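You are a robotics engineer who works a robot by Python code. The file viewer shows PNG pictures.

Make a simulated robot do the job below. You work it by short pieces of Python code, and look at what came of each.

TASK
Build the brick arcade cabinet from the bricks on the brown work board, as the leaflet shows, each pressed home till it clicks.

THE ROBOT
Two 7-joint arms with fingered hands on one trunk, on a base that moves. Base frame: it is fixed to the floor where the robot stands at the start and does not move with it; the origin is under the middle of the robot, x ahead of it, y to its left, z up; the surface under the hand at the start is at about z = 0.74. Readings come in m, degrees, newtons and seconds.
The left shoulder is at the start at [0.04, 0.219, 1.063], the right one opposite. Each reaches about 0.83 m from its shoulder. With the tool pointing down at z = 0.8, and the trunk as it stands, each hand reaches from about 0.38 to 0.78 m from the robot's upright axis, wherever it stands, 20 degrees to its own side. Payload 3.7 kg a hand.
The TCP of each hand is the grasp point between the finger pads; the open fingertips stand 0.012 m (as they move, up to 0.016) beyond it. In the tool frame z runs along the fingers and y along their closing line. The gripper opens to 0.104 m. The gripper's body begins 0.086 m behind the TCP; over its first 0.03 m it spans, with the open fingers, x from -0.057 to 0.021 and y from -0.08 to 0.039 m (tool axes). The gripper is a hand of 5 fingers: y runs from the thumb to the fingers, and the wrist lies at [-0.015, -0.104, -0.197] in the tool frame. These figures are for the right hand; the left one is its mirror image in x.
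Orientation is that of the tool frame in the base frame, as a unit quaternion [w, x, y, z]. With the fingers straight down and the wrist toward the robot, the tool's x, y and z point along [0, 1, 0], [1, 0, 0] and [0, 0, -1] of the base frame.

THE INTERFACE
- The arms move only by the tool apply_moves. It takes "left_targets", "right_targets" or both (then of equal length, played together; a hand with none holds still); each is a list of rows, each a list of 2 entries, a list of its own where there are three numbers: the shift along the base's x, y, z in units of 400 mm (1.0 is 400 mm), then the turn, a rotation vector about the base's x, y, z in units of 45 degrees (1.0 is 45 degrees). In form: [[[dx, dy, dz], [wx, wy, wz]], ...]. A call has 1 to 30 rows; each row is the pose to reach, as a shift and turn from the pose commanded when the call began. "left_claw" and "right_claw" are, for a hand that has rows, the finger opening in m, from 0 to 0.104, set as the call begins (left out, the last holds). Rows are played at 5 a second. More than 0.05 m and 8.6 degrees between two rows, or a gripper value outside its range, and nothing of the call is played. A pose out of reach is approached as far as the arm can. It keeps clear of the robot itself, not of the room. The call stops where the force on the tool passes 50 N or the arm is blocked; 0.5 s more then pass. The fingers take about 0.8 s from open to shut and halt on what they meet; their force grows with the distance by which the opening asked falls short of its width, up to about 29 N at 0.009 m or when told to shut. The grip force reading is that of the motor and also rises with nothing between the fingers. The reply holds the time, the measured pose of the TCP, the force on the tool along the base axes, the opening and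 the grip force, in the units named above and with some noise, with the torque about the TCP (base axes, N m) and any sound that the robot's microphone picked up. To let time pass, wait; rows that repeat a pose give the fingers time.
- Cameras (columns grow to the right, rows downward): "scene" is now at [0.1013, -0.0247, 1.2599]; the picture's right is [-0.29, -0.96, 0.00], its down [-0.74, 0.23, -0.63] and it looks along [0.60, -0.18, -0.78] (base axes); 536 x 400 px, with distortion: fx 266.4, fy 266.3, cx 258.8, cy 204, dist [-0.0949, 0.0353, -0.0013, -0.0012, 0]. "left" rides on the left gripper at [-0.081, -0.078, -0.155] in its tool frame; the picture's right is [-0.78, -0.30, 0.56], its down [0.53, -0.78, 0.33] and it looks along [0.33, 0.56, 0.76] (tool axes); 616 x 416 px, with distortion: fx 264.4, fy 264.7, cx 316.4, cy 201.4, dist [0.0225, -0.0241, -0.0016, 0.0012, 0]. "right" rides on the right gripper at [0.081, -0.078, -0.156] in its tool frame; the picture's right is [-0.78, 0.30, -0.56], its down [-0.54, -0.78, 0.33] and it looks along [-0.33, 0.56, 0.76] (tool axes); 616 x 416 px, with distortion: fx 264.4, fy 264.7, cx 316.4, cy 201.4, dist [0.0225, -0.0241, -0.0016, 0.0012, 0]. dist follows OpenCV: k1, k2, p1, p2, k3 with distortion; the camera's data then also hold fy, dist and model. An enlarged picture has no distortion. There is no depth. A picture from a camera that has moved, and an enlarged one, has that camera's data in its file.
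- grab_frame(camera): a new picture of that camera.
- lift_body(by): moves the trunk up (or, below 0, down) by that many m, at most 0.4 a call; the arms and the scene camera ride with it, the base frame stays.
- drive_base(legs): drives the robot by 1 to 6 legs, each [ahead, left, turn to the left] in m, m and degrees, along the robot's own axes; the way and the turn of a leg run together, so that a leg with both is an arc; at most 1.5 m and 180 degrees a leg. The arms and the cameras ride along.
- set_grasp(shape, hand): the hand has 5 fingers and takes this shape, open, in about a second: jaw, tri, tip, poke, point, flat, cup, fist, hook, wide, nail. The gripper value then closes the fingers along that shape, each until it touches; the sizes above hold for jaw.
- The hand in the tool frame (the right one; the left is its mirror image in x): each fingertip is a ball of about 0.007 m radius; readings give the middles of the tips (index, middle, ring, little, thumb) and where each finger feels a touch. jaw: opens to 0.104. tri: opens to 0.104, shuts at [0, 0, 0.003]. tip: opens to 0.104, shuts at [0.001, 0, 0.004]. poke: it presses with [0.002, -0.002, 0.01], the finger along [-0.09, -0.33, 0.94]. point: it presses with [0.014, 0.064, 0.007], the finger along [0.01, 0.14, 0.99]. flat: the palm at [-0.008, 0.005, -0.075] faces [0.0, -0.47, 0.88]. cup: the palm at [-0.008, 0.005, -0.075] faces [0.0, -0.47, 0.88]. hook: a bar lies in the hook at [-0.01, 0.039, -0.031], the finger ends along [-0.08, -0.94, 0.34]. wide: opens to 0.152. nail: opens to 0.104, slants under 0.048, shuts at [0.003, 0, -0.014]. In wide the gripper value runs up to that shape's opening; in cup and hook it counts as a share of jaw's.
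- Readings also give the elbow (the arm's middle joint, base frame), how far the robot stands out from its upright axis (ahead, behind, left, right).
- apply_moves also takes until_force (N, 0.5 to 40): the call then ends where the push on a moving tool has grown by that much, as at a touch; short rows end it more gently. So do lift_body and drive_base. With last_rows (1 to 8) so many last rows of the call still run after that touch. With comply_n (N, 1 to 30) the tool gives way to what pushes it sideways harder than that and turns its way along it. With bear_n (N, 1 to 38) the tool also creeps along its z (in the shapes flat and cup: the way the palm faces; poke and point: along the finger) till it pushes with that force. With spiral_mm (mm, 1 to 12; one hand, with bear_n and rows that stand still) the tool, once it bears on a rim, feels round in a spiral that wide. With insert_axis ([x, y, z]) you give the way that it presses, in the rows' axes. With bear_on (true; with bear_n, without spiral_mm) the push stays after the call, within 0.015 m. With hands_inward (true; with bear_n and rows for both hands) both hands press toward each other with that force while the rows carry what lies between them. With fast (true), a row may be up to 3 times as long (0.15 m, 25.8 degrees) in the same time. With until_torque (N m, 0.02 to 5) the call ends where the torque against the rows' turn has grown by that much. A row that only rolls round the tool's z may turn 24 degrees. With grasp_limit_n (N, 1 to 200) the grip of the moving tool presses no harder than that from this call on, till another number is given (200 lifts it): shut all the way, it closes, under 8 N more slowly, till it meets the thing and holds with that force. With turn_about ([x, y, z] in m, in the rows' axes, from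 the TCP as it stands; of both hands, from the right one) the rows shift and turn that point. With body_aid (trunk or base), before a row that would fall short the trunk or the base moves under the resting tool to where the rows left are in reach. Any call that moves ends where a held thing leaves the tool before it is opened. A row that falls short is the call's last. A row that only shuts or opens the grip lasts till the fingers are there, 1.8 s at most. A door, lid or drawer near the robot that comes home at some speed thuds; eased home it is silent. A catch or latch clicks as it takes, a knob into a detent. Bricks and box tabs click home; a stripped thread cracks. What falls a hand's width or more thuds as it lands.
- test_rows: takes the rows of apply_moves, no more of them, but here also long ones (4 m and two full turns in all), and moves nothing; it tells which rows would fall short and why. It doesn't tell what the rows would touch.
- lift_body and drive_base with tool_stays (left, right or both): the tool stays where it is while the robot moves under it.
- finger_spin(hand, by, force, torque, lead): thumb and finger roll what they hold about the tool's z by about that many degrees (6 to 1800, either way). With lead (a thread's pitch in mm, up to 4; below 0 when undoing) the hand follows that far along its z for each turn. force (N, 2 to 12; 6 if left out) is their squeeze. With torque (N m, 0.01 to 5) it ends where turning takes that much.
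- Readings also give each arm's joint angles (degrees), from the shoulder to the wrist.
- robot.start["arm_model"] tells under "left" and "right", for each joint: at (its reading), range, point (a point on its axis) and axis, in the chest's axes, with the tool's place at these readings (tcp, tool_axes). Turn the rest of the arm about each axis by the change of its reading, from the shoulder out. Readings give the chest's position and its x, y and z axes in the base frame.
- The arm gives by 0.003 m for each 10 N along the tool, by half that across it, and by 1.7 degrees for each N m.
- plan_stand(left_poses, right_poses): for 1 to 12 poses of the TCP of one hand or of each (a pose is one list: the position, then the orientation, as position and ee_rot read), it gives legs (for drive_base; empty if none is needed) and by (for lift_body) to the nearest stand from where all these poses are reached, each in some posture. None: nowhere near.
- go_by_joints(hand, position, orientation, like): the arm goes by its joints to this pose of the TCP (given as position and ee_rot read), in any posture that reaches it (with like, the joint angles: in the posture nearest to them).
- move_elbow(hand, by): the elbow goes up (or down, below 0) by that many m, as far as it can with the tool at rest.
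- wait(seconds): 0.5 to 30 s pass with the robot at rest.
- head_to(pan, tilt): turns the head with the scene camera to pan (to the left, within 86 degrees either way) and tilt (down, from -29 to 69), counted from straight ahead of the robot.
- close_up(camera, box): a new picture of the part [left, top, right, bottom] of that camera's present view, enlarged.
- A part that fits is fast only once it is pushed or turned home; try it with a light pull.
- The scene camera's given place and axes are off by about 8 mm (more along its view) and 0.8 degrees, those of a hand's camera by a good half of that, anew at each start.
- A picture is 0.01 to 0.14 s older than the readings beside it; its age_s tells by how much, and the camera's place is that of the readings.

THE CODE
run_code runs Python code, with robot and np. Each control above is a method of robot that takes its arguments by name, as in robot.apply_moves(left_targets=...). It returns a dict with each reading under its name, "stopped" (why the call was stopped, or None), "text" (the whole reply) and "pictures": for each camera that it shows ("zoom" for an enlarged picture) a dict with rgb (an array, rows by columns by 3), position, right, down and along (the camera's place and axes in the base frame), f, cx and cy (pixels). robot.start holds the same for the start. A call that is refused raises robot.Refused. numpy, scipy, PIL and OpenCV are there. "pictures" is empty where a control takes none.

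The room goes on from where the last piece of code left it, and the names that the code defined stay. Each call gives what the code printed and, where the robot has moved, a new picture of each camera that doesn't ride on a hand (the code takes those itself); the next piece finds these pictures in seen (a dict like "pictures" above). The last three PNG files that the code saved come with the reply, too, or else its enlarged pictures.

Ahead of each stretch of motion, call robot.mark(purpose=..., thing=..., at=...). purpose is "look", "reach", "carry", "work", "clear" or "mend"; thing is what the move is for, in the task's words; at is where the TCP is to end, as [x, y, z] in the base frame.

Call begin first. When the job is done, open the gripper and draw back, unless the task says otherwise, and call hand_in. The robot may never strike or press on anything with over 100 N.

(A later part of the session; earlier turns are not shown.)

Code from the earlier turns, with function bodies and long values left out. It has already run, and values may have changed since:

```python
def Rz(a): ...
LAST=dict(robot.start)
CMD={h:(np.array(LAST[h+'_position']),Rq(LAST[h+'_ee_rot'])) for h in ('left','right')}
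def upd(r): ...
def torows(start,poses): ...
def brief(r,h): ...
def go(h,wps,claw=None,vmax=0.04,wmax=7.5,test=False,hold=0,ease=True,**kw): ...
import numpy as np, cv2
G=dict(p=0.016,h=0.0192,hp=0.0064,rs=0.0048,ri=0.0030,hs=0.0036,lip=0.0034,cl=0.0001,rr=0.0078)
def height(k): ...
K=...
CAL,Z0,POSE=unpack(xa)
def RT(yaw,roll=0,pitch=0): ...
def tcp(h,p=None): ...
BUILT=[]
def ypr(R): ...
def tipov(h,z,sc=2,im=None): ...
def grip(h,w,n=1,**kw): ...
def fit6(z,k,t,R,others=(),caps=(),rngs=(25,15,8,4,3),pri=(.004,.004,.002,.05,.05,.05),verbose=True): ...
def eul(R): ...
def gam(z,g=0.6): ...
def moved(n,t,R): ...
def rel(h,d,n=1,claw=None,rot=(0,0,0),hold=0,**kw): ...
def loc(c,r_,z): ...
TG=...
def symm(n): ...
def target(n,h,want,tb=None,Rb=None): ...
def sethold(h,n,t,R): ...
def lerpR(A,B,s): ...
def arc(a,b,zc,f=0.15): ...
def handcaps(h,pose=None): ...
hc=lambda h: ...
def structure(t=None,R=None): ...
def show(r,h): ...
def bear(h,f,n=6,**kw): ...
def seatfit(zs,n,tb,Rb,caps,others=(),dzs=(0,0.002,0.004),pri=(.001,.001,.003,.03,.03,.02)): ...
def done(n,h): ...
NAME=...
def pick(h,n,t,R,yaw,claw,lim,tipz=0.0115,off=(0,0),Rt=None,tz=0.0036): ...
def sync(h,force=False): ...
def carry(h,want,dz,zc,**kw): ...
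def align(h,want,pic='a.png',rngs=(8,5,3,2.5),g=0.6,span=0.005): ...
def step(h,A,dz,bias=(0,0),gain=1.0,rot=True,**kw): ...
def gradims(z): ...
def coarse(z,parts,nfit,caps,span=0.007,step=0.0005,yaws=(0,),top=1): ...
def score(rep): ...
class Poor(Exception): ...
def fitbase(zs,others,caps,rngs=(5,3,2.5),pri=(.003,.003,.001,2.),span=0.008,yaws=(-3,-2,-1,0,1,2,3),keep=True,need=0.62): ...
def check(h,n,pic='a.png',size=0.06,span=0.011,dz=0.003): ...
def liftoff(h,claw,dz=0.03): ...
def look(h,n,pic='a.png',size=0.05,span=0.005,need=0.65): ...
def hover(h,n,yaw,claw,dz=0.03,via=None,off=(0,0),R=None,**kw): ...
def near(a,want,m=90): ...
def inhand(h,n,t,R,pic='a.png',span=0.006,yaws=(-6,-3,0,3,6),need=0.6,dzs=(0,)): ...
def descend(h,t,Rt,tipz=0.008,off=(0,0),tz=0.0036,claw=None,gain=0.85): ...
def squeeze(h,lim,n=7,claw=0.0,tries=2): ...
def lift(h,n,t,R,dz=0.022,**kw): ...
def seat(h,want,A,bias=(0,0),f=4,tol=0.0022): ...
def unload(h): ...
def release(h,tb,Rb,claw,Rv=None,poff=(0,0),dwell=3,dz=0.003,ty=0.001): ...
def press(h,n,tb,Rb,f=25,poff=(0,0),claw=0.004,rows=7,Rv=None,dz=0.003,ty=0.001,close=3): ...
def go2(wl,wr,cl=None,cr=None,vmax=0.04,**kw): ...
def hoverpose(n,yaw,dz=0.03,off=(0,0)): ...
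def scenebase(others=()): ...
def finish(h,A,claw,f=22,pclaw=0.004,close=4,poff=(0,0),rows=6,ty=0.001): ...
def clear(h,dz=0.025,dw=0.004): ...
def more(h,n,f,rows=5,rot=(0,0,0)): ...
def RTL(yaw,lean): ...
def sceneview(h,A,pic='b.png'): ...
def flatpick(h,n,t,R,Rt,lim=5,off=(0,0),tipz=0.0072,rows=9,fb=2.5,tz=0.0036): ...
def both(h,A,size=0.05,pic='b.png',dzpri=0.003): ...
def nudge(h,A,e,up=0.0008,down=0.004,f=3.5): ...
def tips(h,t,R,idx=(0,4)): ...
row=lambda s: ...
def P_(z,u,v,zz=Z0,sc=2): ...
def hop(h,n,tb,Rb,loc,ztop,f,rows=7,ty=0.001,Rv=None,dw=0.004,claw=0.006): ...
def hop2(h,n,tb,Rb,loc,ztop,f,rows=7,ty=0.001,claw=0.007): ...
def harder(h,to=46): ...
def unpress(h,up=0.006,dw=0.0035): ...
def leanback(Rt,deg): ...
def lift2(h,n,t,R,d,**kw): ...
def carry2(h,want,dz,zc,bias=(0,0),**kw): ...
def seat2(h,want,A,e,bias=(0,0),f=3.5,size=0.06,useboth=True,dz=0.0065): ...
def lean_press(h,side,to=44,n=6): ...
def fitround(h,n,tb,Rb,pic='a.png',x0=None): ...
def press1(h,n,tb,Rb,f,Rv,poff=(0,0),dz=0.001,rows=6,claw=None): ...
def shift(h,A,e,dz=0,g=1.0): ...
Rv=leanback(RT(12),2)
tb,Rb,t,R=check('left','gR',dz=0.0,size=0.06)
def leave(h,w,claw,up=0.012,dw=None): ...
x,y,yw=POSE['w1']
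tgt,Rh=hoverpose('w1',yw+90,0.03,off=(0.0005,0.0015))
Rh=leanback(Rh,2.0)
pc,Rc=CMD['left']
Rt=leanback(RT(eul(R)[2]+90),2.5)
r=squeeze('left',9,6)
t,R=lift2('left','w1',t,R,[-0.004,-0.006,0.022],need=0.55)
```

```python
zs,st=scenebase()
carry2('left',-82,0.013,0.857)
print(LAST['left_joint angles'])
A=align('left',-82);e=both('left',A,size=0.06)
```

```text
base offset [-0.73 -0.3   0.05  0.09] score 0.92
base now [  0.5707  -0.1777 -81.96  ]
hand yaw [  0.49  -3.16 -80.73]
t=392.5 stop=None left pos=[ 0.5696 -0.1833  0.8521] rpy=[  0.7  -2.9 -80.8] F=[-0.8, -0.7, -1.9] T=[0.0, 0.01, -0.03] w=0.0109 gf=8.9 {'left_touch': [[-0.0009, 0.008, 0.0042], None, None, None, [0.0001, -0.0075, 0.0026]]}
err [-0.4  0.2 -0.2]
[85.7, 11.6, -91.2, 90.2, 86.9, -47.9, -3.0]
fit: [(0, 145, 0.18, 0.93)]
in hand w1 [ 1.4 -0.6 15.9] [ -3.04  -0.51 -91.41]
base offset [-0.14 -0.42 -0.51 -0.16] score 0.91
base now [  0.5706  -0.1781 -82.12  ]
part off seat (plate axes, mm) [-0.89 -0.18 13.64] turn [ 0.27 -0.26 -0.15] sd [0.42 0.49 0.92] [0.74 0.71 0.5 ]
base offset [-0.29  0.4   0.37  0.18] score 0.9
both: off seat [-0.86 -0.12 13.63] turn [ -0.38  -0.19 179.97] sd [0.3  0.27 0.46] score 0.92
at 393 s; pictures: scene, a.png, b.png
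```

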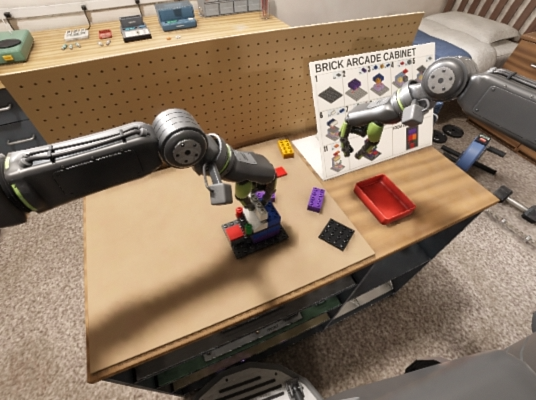

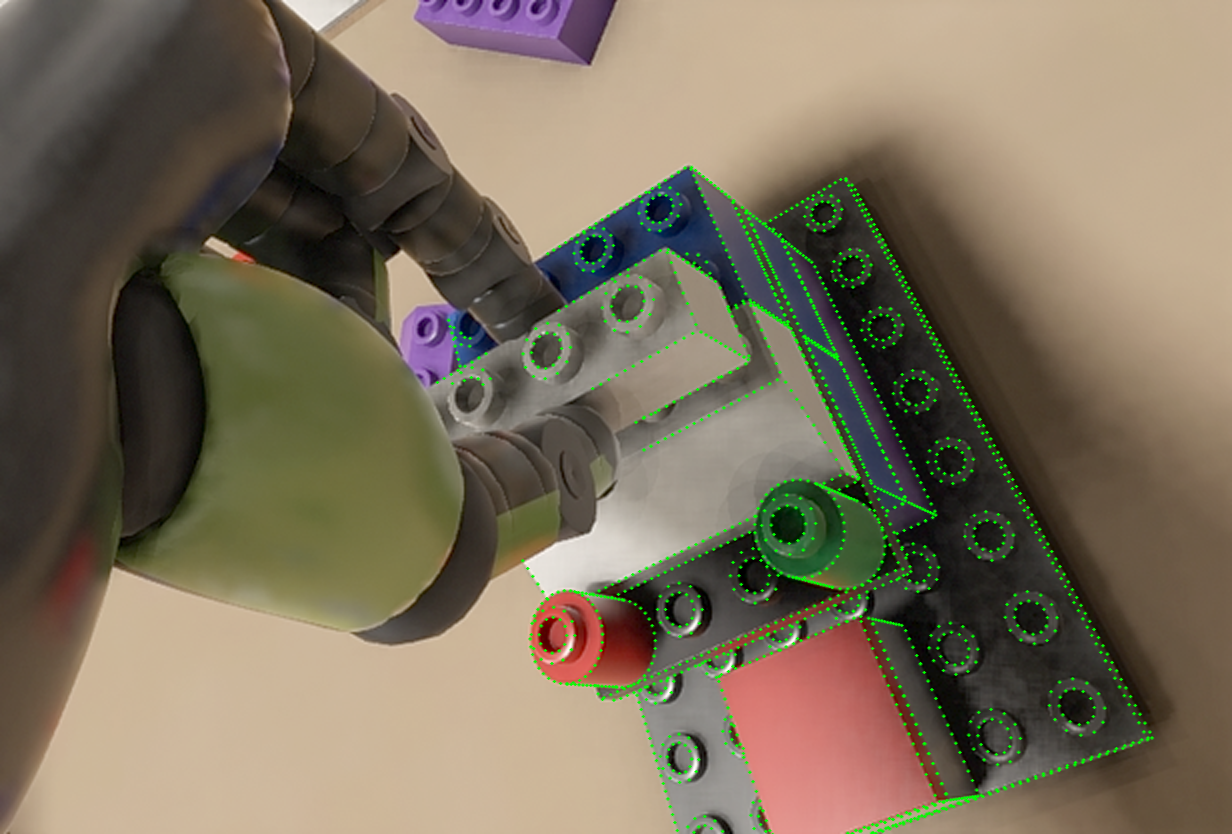

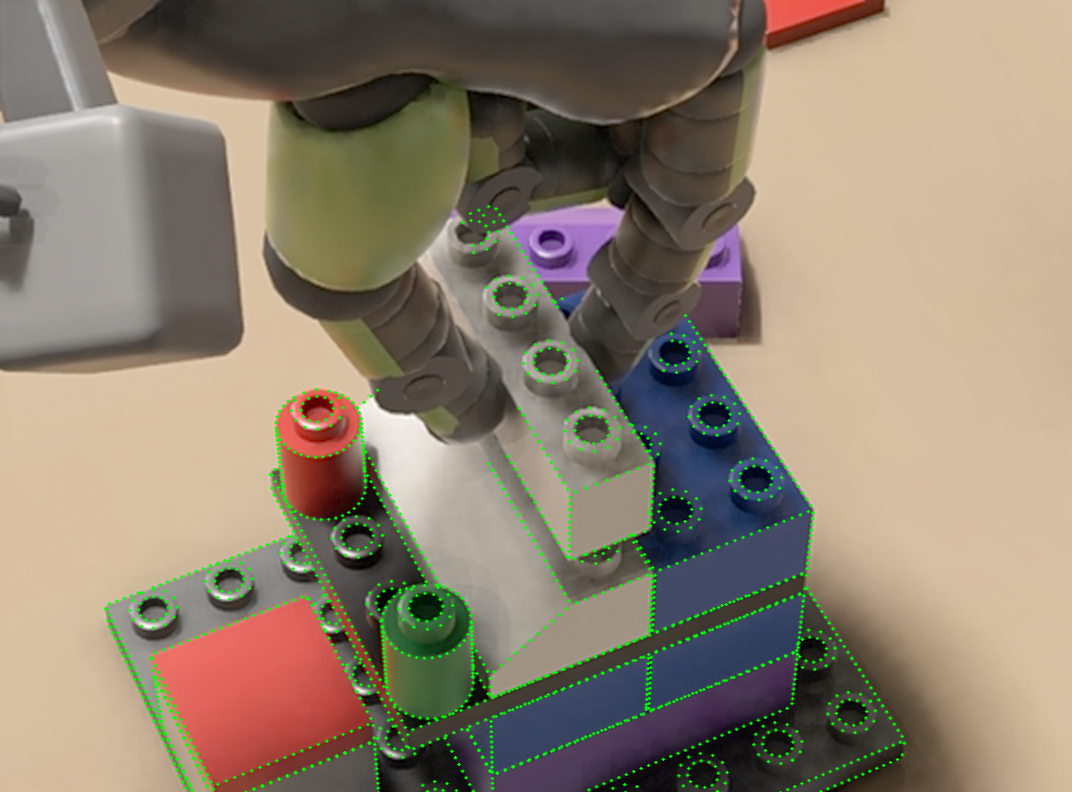

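```python
A,e=seat2('left',-82,A,e,f=4,dz=0.006)
```

```text
t=393.7 stop=None left pos=[ 0.5708 -0.1859  0.8431] rpy=[  0.5  -3.3 -80.8] F=[-0.6, 0.6, -0.4] T=[0.0, 0.01, 0.03] w=0.0112 gf=8.9 {'left_touch': [[-0.0013, 0.0086, 0.0036], None, None, None, [0.0003, -0.0084, 0.003]]}
fit: [(0, 144, 0.19, 0.94)]
in hand w1 [ 1.1 -0.8 15.8] [ -2.93  -0.69 -90.67]
base offset [-0.83  0.49 -1.15  0.09] score 0.91
base now [  0.5698  -0.1776 -82.03  ]
part off seat (plate axes, mm) [-0.32 -0.47  6.81] turn [-0.38  0.18  0.57] sd [0.41 0.48 0.9 ] [0.74 0.71 0.5 ]
base offset [ 0.49 -0.1   0.38  0.08] score 0.9
both: off seat [-0.12 -0.29  6.47] turn [   0.2     0.25 -179.29] sd [0.31 0.27 0.46] score 0.92
t=395.6 stop=stopped in row 6 (left hand): the force on the tool changed by as much as was asked; the commanded pose now lies on the row's line, as far along as the tool got left pos=[ 0.5699 -0.1873  0.8404] rpy=[  0.5  -3.3 -80.8] F=[0.7, 0.0, 1.6] T=[0.0, -0.01, -0.01] w=0.0112 gf=9.0 {'left_touch': [[-0.0014, 0.0083, 0.0034], None, None, None, [-0.0003, -0.0088, 0.0028]]}
fit: [(0, 146, 0.19, 0.89)]
in hand w1 [ 1.1 -0.9 15.3] [ -3.82  -0.58 -90.61]
base offset [ 0.09 -0.16 -0.75  0.01] score 0.92
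base now [  0.5699  -0.1778 -82.02  ]
part off seat (plate axes, mm) [ 1.09 -0.46  4.29] turn [0.44 0.24 0.64] sd [0.41 0.49 0.91] [0.76 0.71 0.52]
base offset [0.33 0.12 0.41 0.06] score 0.9
both: off seat [ 1.3  -0.26  3.89] turn [ 7.0000e-02 -7.3000e-01 -1.7926e+02] sd [0.32 0.27 0.45] score 0.91
at 396 s; pictures: scene, a.png, b.png
```

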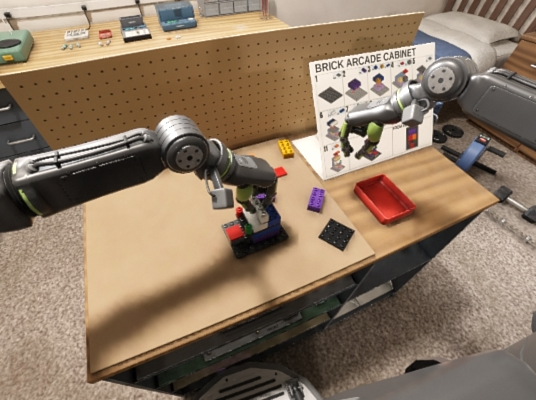

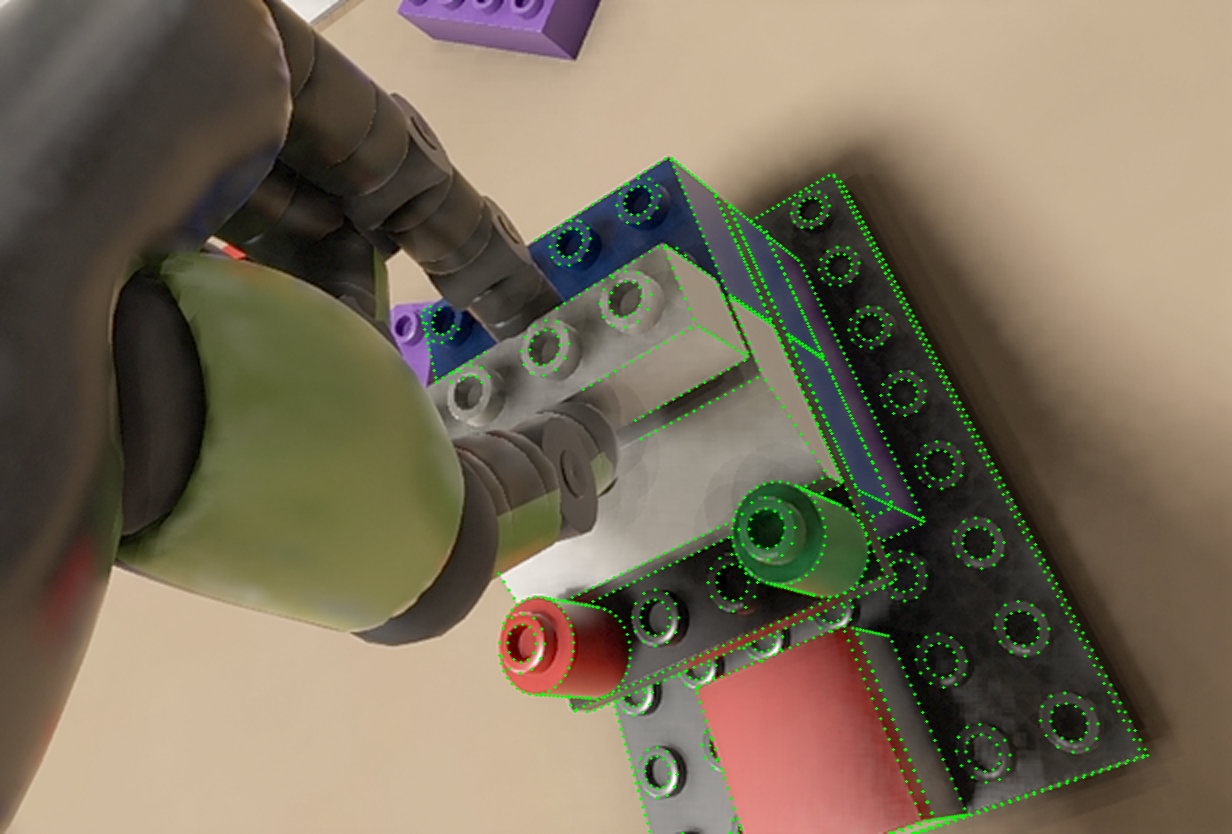

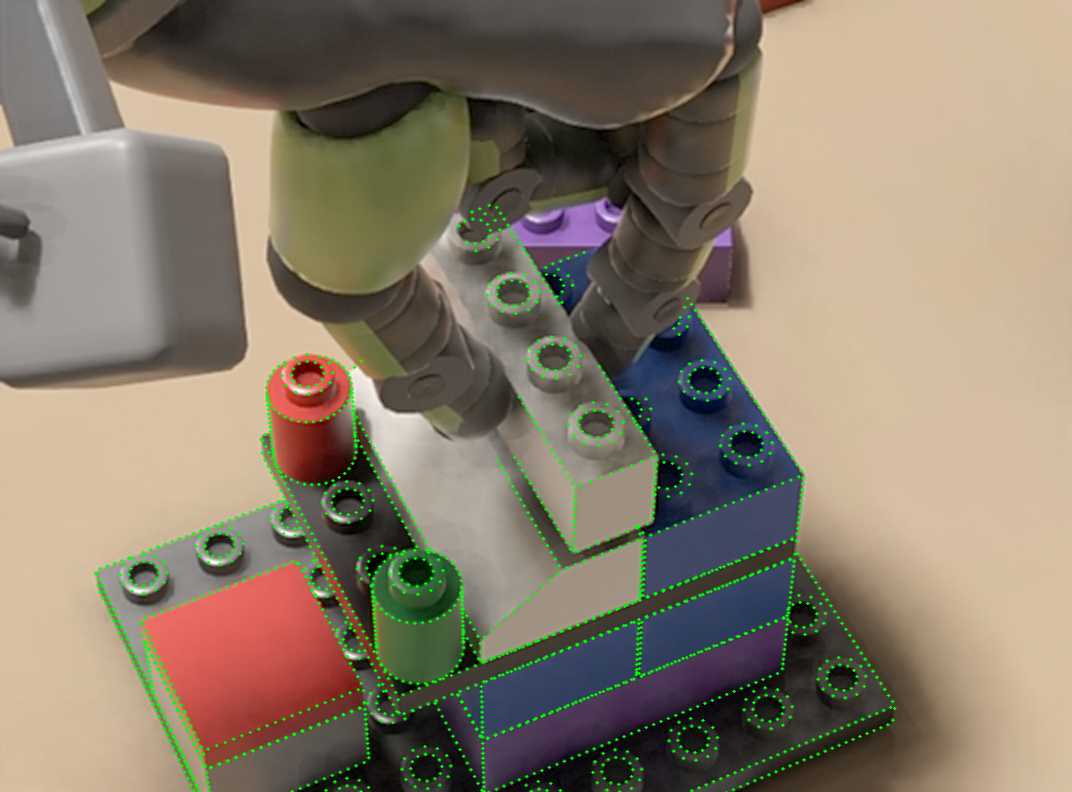

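```python
def nudge2(h,A,e,dyaw=0,up=0.0005,down=0.004,f=3.5):
    pc,Rc=CMD[h];d=-A['Rb']@np.r_[e[:2],0];z0=pc[2]+up+0.0005*max(0,LAST[h+'_force'][2]);Rn=Rz(dyaw)@Rc
    poses=[(np.r_[pc[:2]+d[:2]*0.6,z0],Rn),(np.r_[pc[:2]+d[:2],z0],Rn)]
    m=int(np.ceil((down+up)/0.0014))
    poses+=[(np.r_[pc[:2]+d[:2],z0-(down+up)*(i+1)/m],Rn) for i in range(m)]
    r=upd(robot.apply_moves(**{h+'_targets':torows(CMD[h],poses)},until_force=f));brief(r,h)
    if r['stopped']: sync(h,True);CMD[h]=(CMD[h][0]-[0,0,0.0005*max(0,r[h+'_force'][2])],CMD[h][1])
    else: CMD[h]=poses[-1]
    return r
r=nudge2('left',A,e*1.1,dyaw=-0.65,down=0.005,f=5)
A=align('left',-82);e=both('left',A,size=0.06)
```

```text
t=397.6 stop=stopped in row 6 (left hand): the force on the tool changed by as much as was asked; the commanded pose now lies on the row's line, as far along as the tool got left pos=[ 0.5711 -0.1842  0.8407] rpy=[  0.3  -3.2 -81.2] F=[0.0, -1.0, 2.3] T=[-0.08, -0.02, -0.01] w=0.0113 gf=8.8 {'left_touch': [[-0.0008, 0.008, 0.0036], None, None, None, [0.0007, -0.0083, 0.0027]]}
fit: [(0, 145, 0.16, 0.92)]
in hand w1 [ 0.9 -0.9 15.3] [ -2.89  -0.5  -90.  ]
base offset [-1.42  1.46  0.24  0.12] score 0.92
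base now [  0.5685  -0.1763 -81.9   ]
part off seat (plate axes, mm) [-0.88  0.54  4.36] turn [-0.36  0.09  0.68] sd [0.4  0.49 0.9 ] [0.74 0.7  0.51]
base offset [ 1.53 -1.64  0.42  0.05] score 0.9
both: off seat [-0.68  0.68  4.1 ] turn [ 6.0000e-02  5.1000e-01 -1.7919e+02] sd [0.3  0.26 0.43] score 0.93
at 398 s; pictures: scene, a.png, b.png
```

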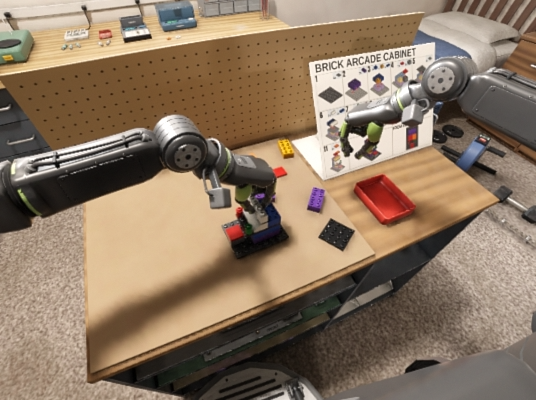

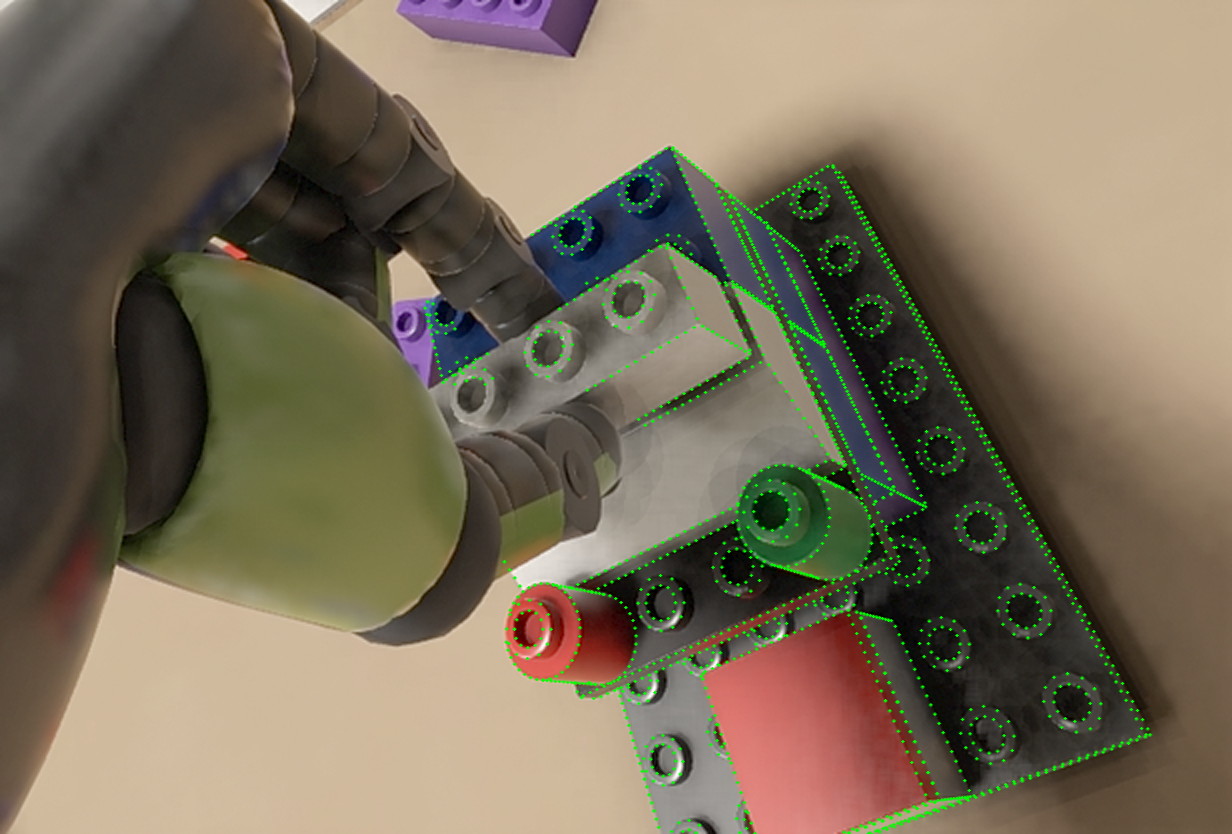

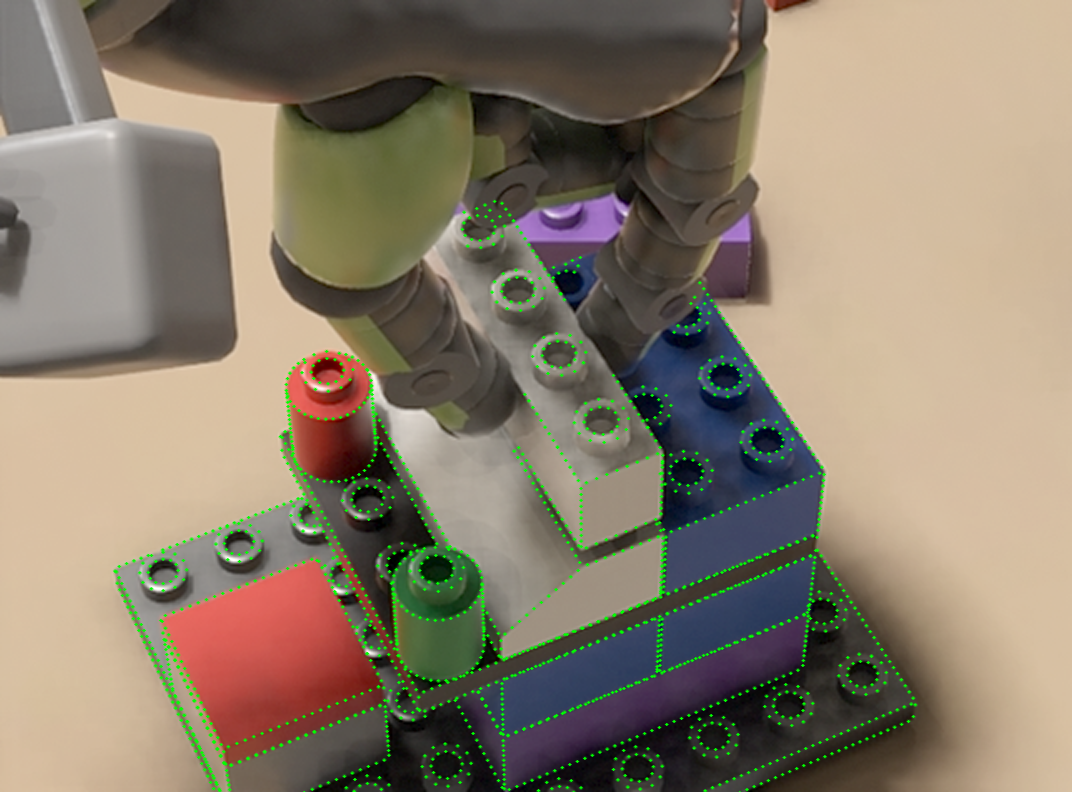

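```python
def slide(h,A,e,dyaw=0,g=1.3,pre=0.0004,down=0.003,f=5):
    pc,Rc=CMD[h];d=-A['Rb']@np.r_[e[:2],0]*g;Rn=Rz(dyaw)@Rc
    poses=[(pc+d*s-[0,0,pre*s],lerpR(Rc,Rn,min(1,s*1.5))) for s in (0.35,0.7,1.0)]
    m=int(np.ceil(down/0.0014));poses+=[(pc+d-[0,0,pre+down*(i+1)/m],Rn) for i in range(m)]
    r=upd(robot.apply_moves(**{h+'_targets':torows(CMD[h],poses)},until_force=f));brief(r,h)
    if r['stopped']: sync(h,True);CMD[h]=(CMD[h][0]-[0,0,0.0005*max(0,r[h+'_force'][2])],CMD[h][1])
    else: CMD[h]=poses[-1]
    return r
r=slide('left',A,e,dyaw=-0.8)
A=align('left',-82);e=both('left',A,size=0.06)
```

```text
t=399.7 stop=stopped in row 6 (left hand): the force on the tool changed by as much as was asked; the commanded pose now lies on the row's line, as far along as the tool got left pos=[ 0.5702 -0.1847  0.8393] rpy=[  0.5  -3.1 -81.6] F=[-0.6, 0.2, 2.2] T=[0.0, -0.02, 0.03] w=0.0104 gf=9.0 {'left_touch': [[-0.001, 0.0068, 0.0036], None, None, None, [-0.0007, -0.0075, 0.0027]]}
fit: [(0, 145, 0.17, 0.92)]
in hand w1 [ 1.1 -1.2 15.4] [ -1.83  -0.42 -90.23]
base offset [ 1.    0.26 -0.62  0.14] score 0.92
base now [  0.5695  -0.1761 -81.76  ]
part off seat (plate axes, mm) [-0.02 -0.07  3.26] turn [-1.39 -0.09 -0.23] sd [0.4  0.49 0.92] [0.74 0.74 0.51]
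base offset [ 0.18 -1.06  0.42  0.04] score 0.9
both: off seat [0.25 0.12 2.87] turn [2.0000e-02 1.4500e+00 1.7987e+02] sd [0.3  0.26 0.42] score 0.94
at 400 s; pictures: scene, a.png, b.png
```

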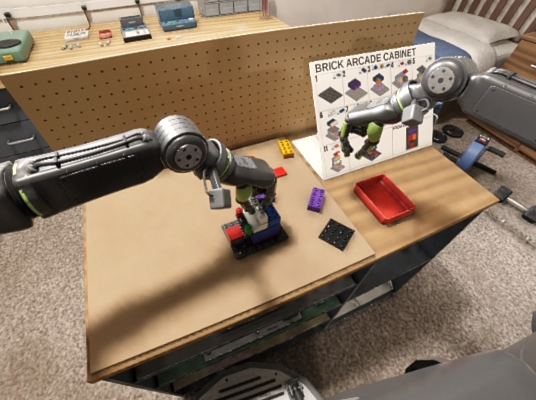

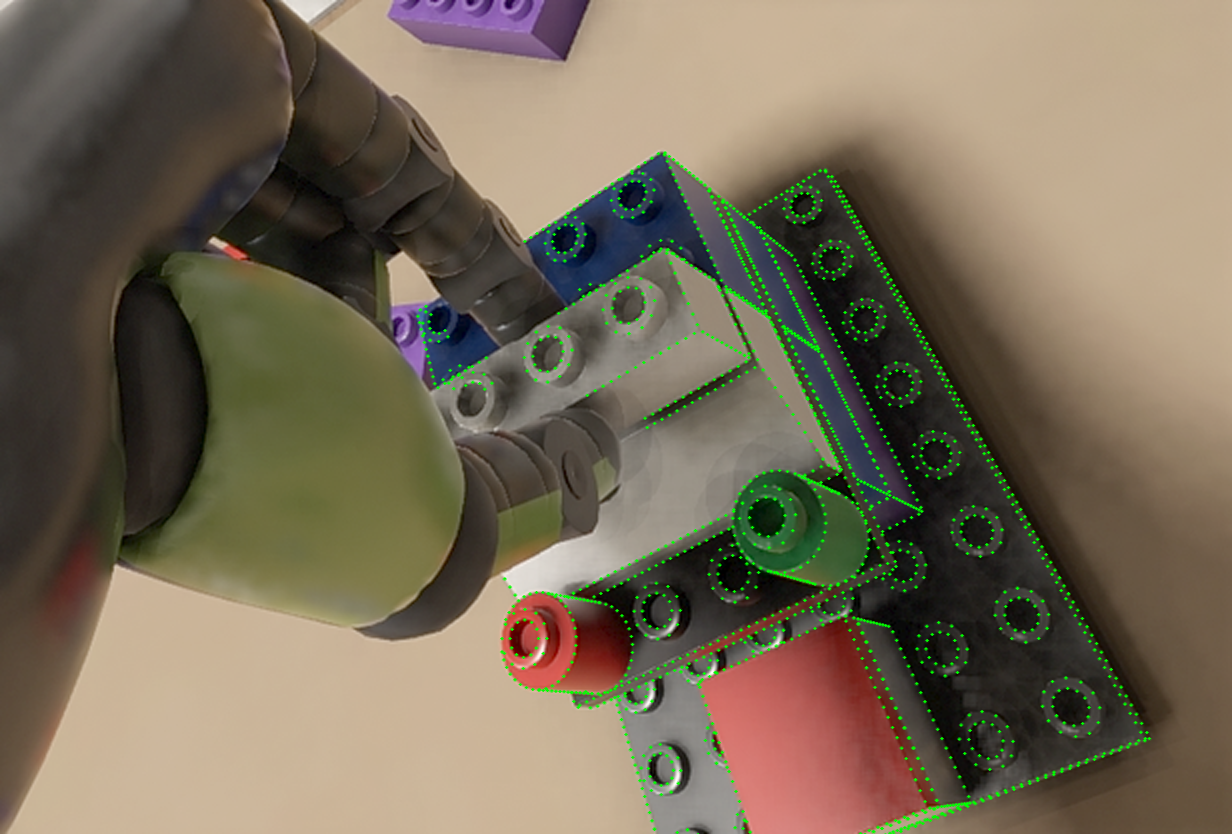

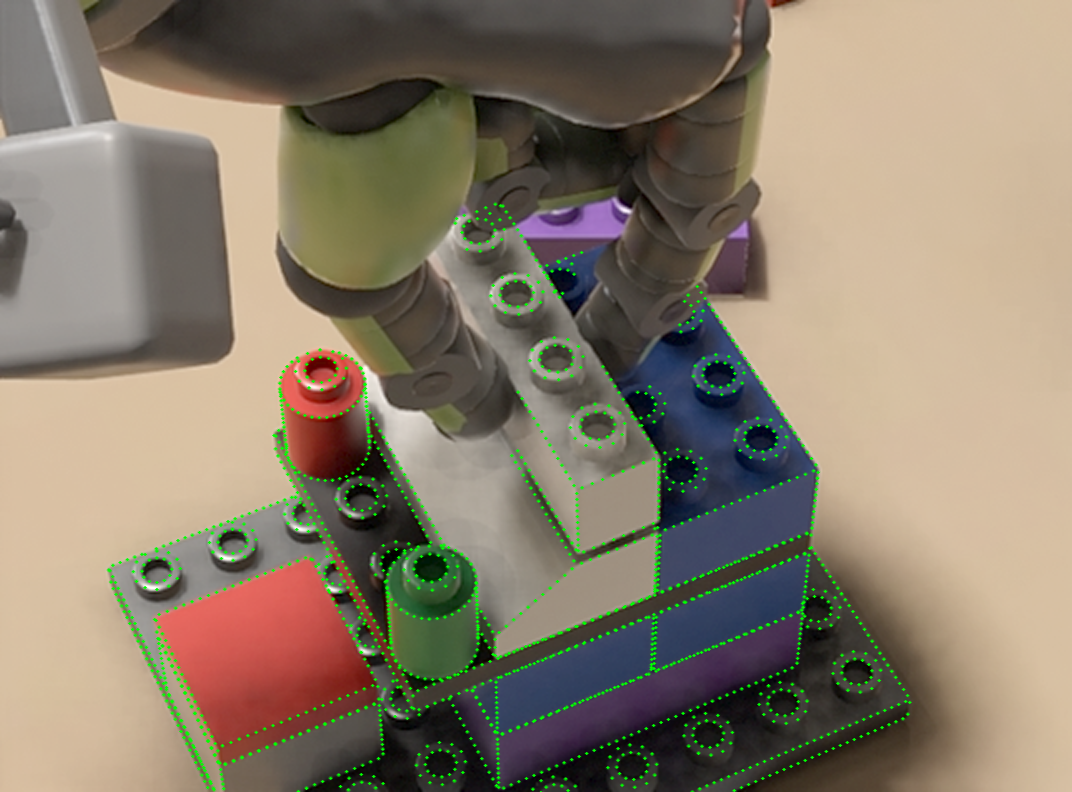

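```python
def press1(h,n,tb,Rb,f,Rv,poff=(0,0),dz=0.001,rows=7,comp=(0,0,0),lane=0.0):
    """press with the index tip alone on the part's top; comp = side shift ramped in as the force rises"""
    sync(h);k=K[n];l,yw=TG[n];p,Rm=tcp(h);pc,Rc=CMD[h];F=np.array(LAST[h+'_fingertips'])[0]
    c=F+[0,0.0012,0.0078];X=tb+Rb@(l+np.r_[poff,0])+[0,0,height(k)+G['hs']+dz+0.001-lane];tg=X-Rv@c
    robot.mark(purpose='work',thing=NAME[n],at=[float(a) for a in tg-[0,0,0.004]])
    d=tg-p
    if np.linalg.norm(d[:2])>0.0025 or d[2]<-0.005:
        r=go(h,[(pc+d*[1,1,0],Rv),(pc+d,Rv)],vmax=0.007);assert r['stopped'] is None;sync(h);p,Rm=tcp(h)
    err=X-(p+Rm@c);print('err',np.round(Rb.T@err*1000,1));err[2]=0;err*=0.9
    rw=[[list(map(float,(err+np.array(comp)*np.clip((i-1)/3,0,1))/0.4)),[0,0,0]] for i in range(rows)]
    r=upd(robot.apply_moves(**{h+'_targets':rw},bear_n=f));brief(r,h);sync(h)
    CMD[h]=(np.r_[(CMD[h][0]+err+comp)[:2],tcp(h)[0][2]-0.0005*r[h+'_force'][2]],Rv);print('HEARD:',r.get('heard'));return r
tb,Rb=A['tb'],A['Rb'];Rv=leanback(RT(-82),0)
unload('left');release('left',tb,Rb,0.020,Rv=Rv,ty=0.0175,dz=0.003)
tb,Rb,t,R=check('left','w1',dz=0.003,size=0.06,pic='b.png')
print(LAST['left_fingertips'])
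```

```text
t=402.3 stop=None left pos=[ 0.5682 -0.167   0.86  ] rpy=[  0.2  -0.1 -82.3] F=[-0.2, -0.2, 0.1] T=[0.01, -0.04, 0.04] w=0.0204 gf=0.1 {}
base offset [-0.81 -1.18 -0.45  0.05] score 0.88
base now [  0.5687  -0.1773 -81.71  ]
base offset [-0.03 -0.   -0.34 -0.  ] score 0.89
base now [  0.5686  -0.1773 -81.71  ]
w1 off seat mm [0.13 0.1  2.85] turn [ 0.13 -0.9  -0.13] score 0.82 sd z 0.8
[[-0.0006, 0.0176, 0.0038], [0.0079, -0.0042, -0.048], [0.0248, -0.0074, -0.0565], [0.0356, -0.0085, -0.0624], [0.0003, -0.0182, 0.0023]]
at 402 s; pictures: scene, b.png
```

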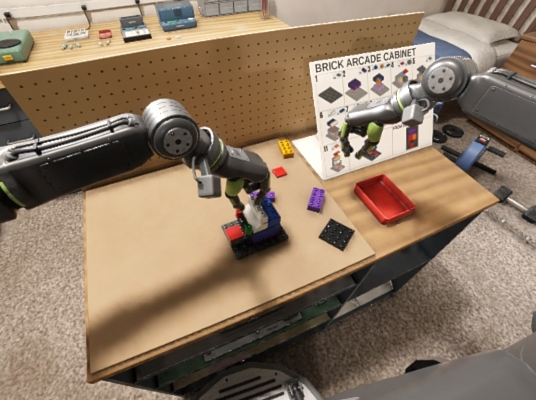

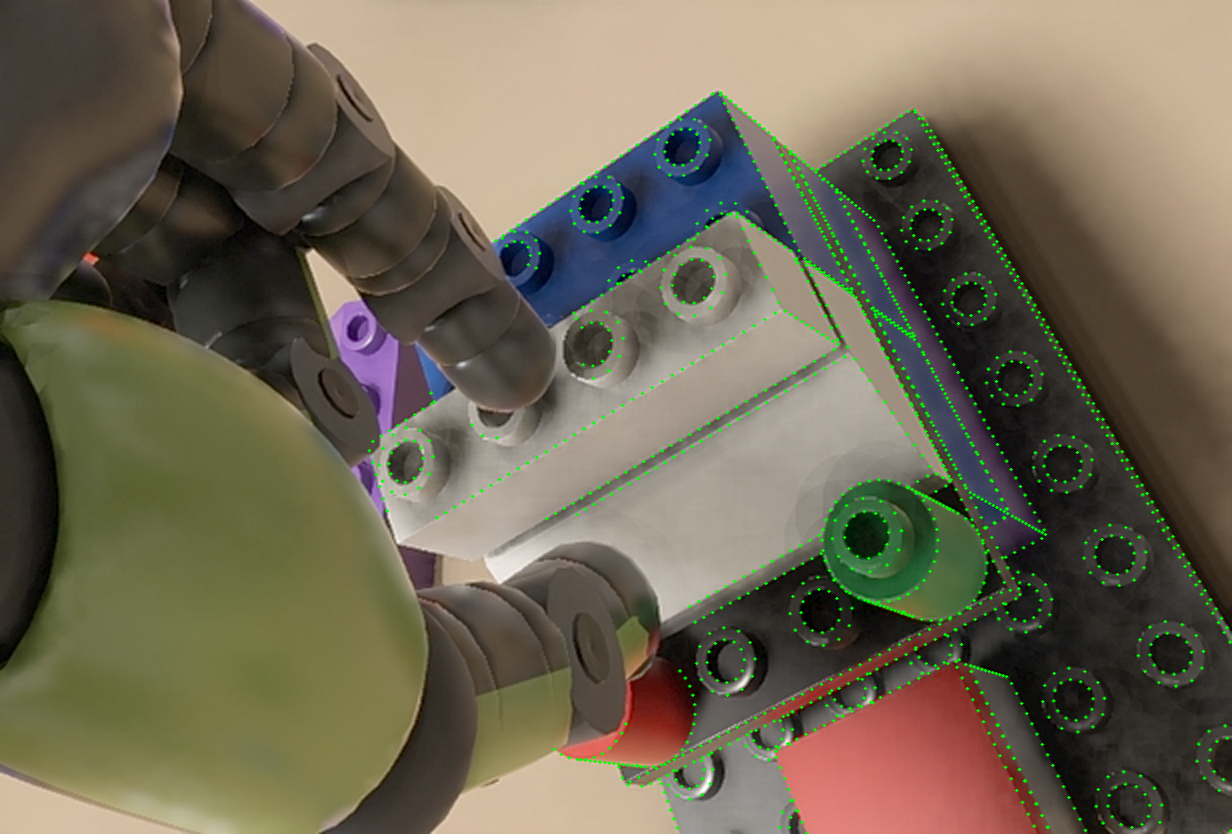

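```python
r=press1('left','w1',tb,Rb,22,Rv,poff=(0.0,0.0),dz=0.003,rows=8,comp=-Rb[:,0]*0.002)
tb,Rb,t,R=check('left','w1',dz=0.0,size=0.06)
```

```text
err [-1.   0.3 -0.2]
t=404.2 stop=None left pos=[ 0.5677 -0.1677  0.8545] rpy=[  0.7  -1.8 -82.1] F=[0.0, -0.5, 21.8] T=[-0.34, -0.14, 0.03] w=0.0204 gf=0.1 {'left_touch': [[0.0039, 0.0173, 0.011], None, None, None, None], 'heard': 'click'}
HEARD: click
base offset [0.99 0.22 0.4  0.07] score 0.9
base now [  0.5696  -0.177  -81.64  ]
base offset [ 0.   -0.01  0.36  0.  ] score 0.91
base now [  0.5696  -0.1771 -81.64  ]
w1 off seat mm [-0.03  0.13 -0.12] turn [-0.01  0.81 -0.14] score 0.82 sd z 0.8
at 404 s; pictures: scene, a.png
```

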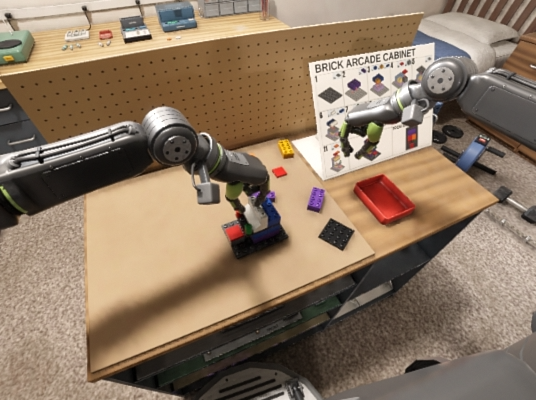

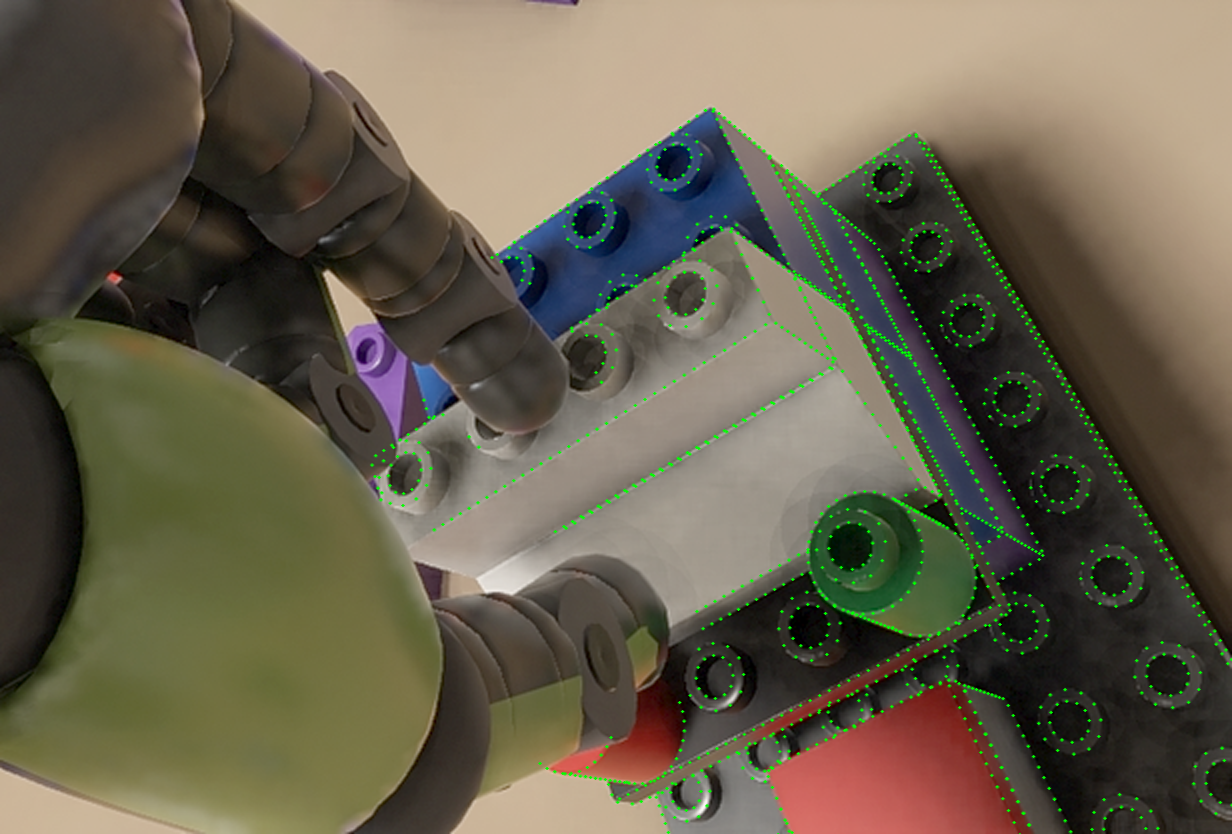

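```python
done('w1','left');leave('left',None,None,up=0.014)
x,y,yw=POSE['pA'];robot.mark(purpose='reach',thing=NAME['pA'],at=[float(x),float(y),float(Z0+0.012)])
tgt,Rh=hoverpose('pA',yw,0.03,off=(0,0.001));pl,Rl=CMD['left'];pr,Rr=CMD['right']
r=go2([(pl+[0,0.08,0.015],RT(-76)),(np.array([0.55,0.12,0.89]),RT(-55)),(np.array([0.53,0.22,0.89]),RT(-45))],
      [(np.array([0.61,-0.385,0.865]),RT(0)),(tgt+[0,0,0.025],RT(-33)),(tgt,Rh)],cr=0.076)
sync('right');print(tcp('right')[0]-tgt,r['right_fingertips'],r['right_joint angles'])
t,R=look('right','pA',size=0.06)
```

```text
t=405.2 stop=None left pos=[ 0.5679 -0.1646  0.8651] rpy=[  0.4  -0.1 -82.3] F=[-0.1, -1.1, 0.0] T=[-0.01, 0.0, 0.01] w=0.02 gf=0.0 {}
t=408.8 stop=None left pos=[0.5283 0.2178 0.8825] rpy=[  0.    0.1 -45.1] F=[-0.6, 0.0, -0.2] T=[0.0, 0.0, 0.0] w=0.0199 gf=0.0 {}
t=408.8 stop=None right pos=[ 0.6125 -0.3499  0.7927] rpy=[ -0.2  -0.1 -36.9] F=[0.3, -1.0, -0.1] T=[-0.01, -0.01, -0.04] w=0.0773 gf=0.1 {}
[0.00263631 0.00118402 0.00208979] [[0.0078, 0.0443, 0.0038], [-0.0094, 0.0453, 0.0045], [-0.0254, -0.007, -0.0563], [-0.0378, -0.0082, -0.0618], [-0.0004, -0.0466, 0.0036]] [72.3, 59.2, -85.9, 115.2, 40.1, -87.3, 96.4]
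pA seen off [ 1.13 -1.28  0.85  0.09] score 0.91
at 409 s; pictures: scene, a.png
```

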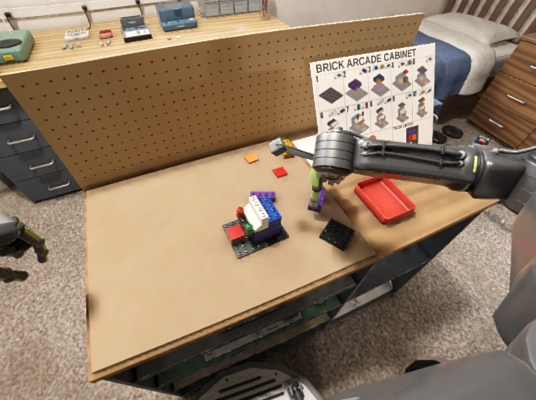

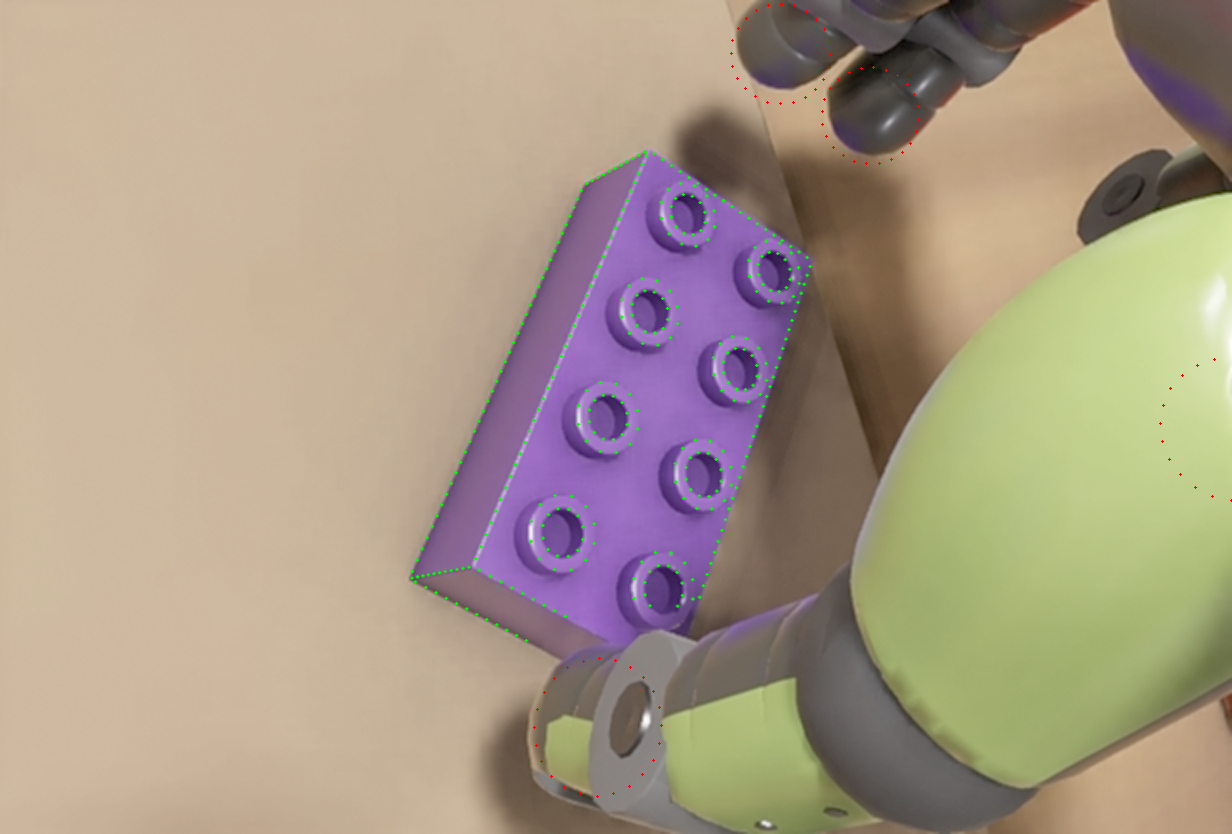

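```python
Rt=leanback(RT(eul(R)[2]),0.5)
r=descend('right',t,Rt,tipz=0.0085,off=(-0.0005,0.001),tz=0.0038);tips('right',t,R,(0,1,4))
r=squeeze('right',9,7);tips('right',t,R,(0,1,4))
assert r['right_gripper_force']>3 and r['right_grip_width']>0.054
t,R=lift2('right','pA',t,R,[0,0.002,0.024])
```

```text
t=410.1 stop=None right pos=[ 0.6122 -0.3524  0.7624] rpy=[ -0.1  -0.5 -37. ] F=[0.7, 0.6, 0.2] T=[0.0, -0.01, 0.0] w=0.0773 gf=0.1 {}
err [0.  1.1 0.1]
tips in part frame [[44.7, 8.2, 8.9], [45.7, -9.0, 8.2], [-46.2, -0.0, 8.5]]
t=412.2 stop=None right pos=[ 0.6114 -0.3529  0.7621] rpy=[ -0.1  -0.5 -37. ] F=[-0.6, 1.0, 0.0] T=[-0.01, 0.02, 0.01] w=0.0579 gf=9.2 {'right_touch': [[0.0093, 0.0307, 0.0049], [-0.0093, 0.0311, 0.0046], None, None, [0.0004, -0.0332, 0.0026]]}
['right_mean force: [0.0, 0.09, -0.02]', 'right_fingertips: [[0.0094, 0.0359, 0.0048], [-0.0092, 0.0363, 0.0042], [-0.0242, -0.0073, -0.063], [-0.0354, -0.0073, -0.0682], [-0.0003, -0.0381, 0.0036]]', 'right_touch: [[0.0093, 0.0307, 0.0049], [-0.0093, 0.0311, 0.0046], -, -, [0.0004, -0.0332, 0.0026]]']
tips in part frame [[36.4, 8.8, 5.6], [36.8, -9.8, 6.2], [-37.6, -0.9, 6.3]]
t=413.5 stop=None right pos=[ 0.6097 -0.3511  0.7869] rpy=[ -0.1  -0.5 -37. ] F=[0.6, 0.1, -0.3] T=[0.02, -0.01, -0.03] w=0.0582 gf=8.9 {'right_touch': [[0.0092, 0.0305, 0.0043], [-0.0093, 0.0309, 0.0043], None, None, [0.0002, -0.0335, 0.0031]]}
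['right_fingertips: [[0.0094, 0.0359, 0.0048], [-0.0092, 0.0363, 0.0042], [-0.0257, -0.0029, -0.0652], [-0.037, -0.0061, -0.0708], [-0.0003, -0.0381, 0.0036]]', 'right_touch: [[0.0092, 0.0305, 0.0043], [-0.0093, 0.0309, 0.0043], -, -, [0.0002, -0.0335, 0.0031]]']
score 0.95
in hand pA [ 1.3 -1.4 10.2] [ 0.69 -0.03 -0.4 ]
at 413 s; pictures: scene, a.png
```

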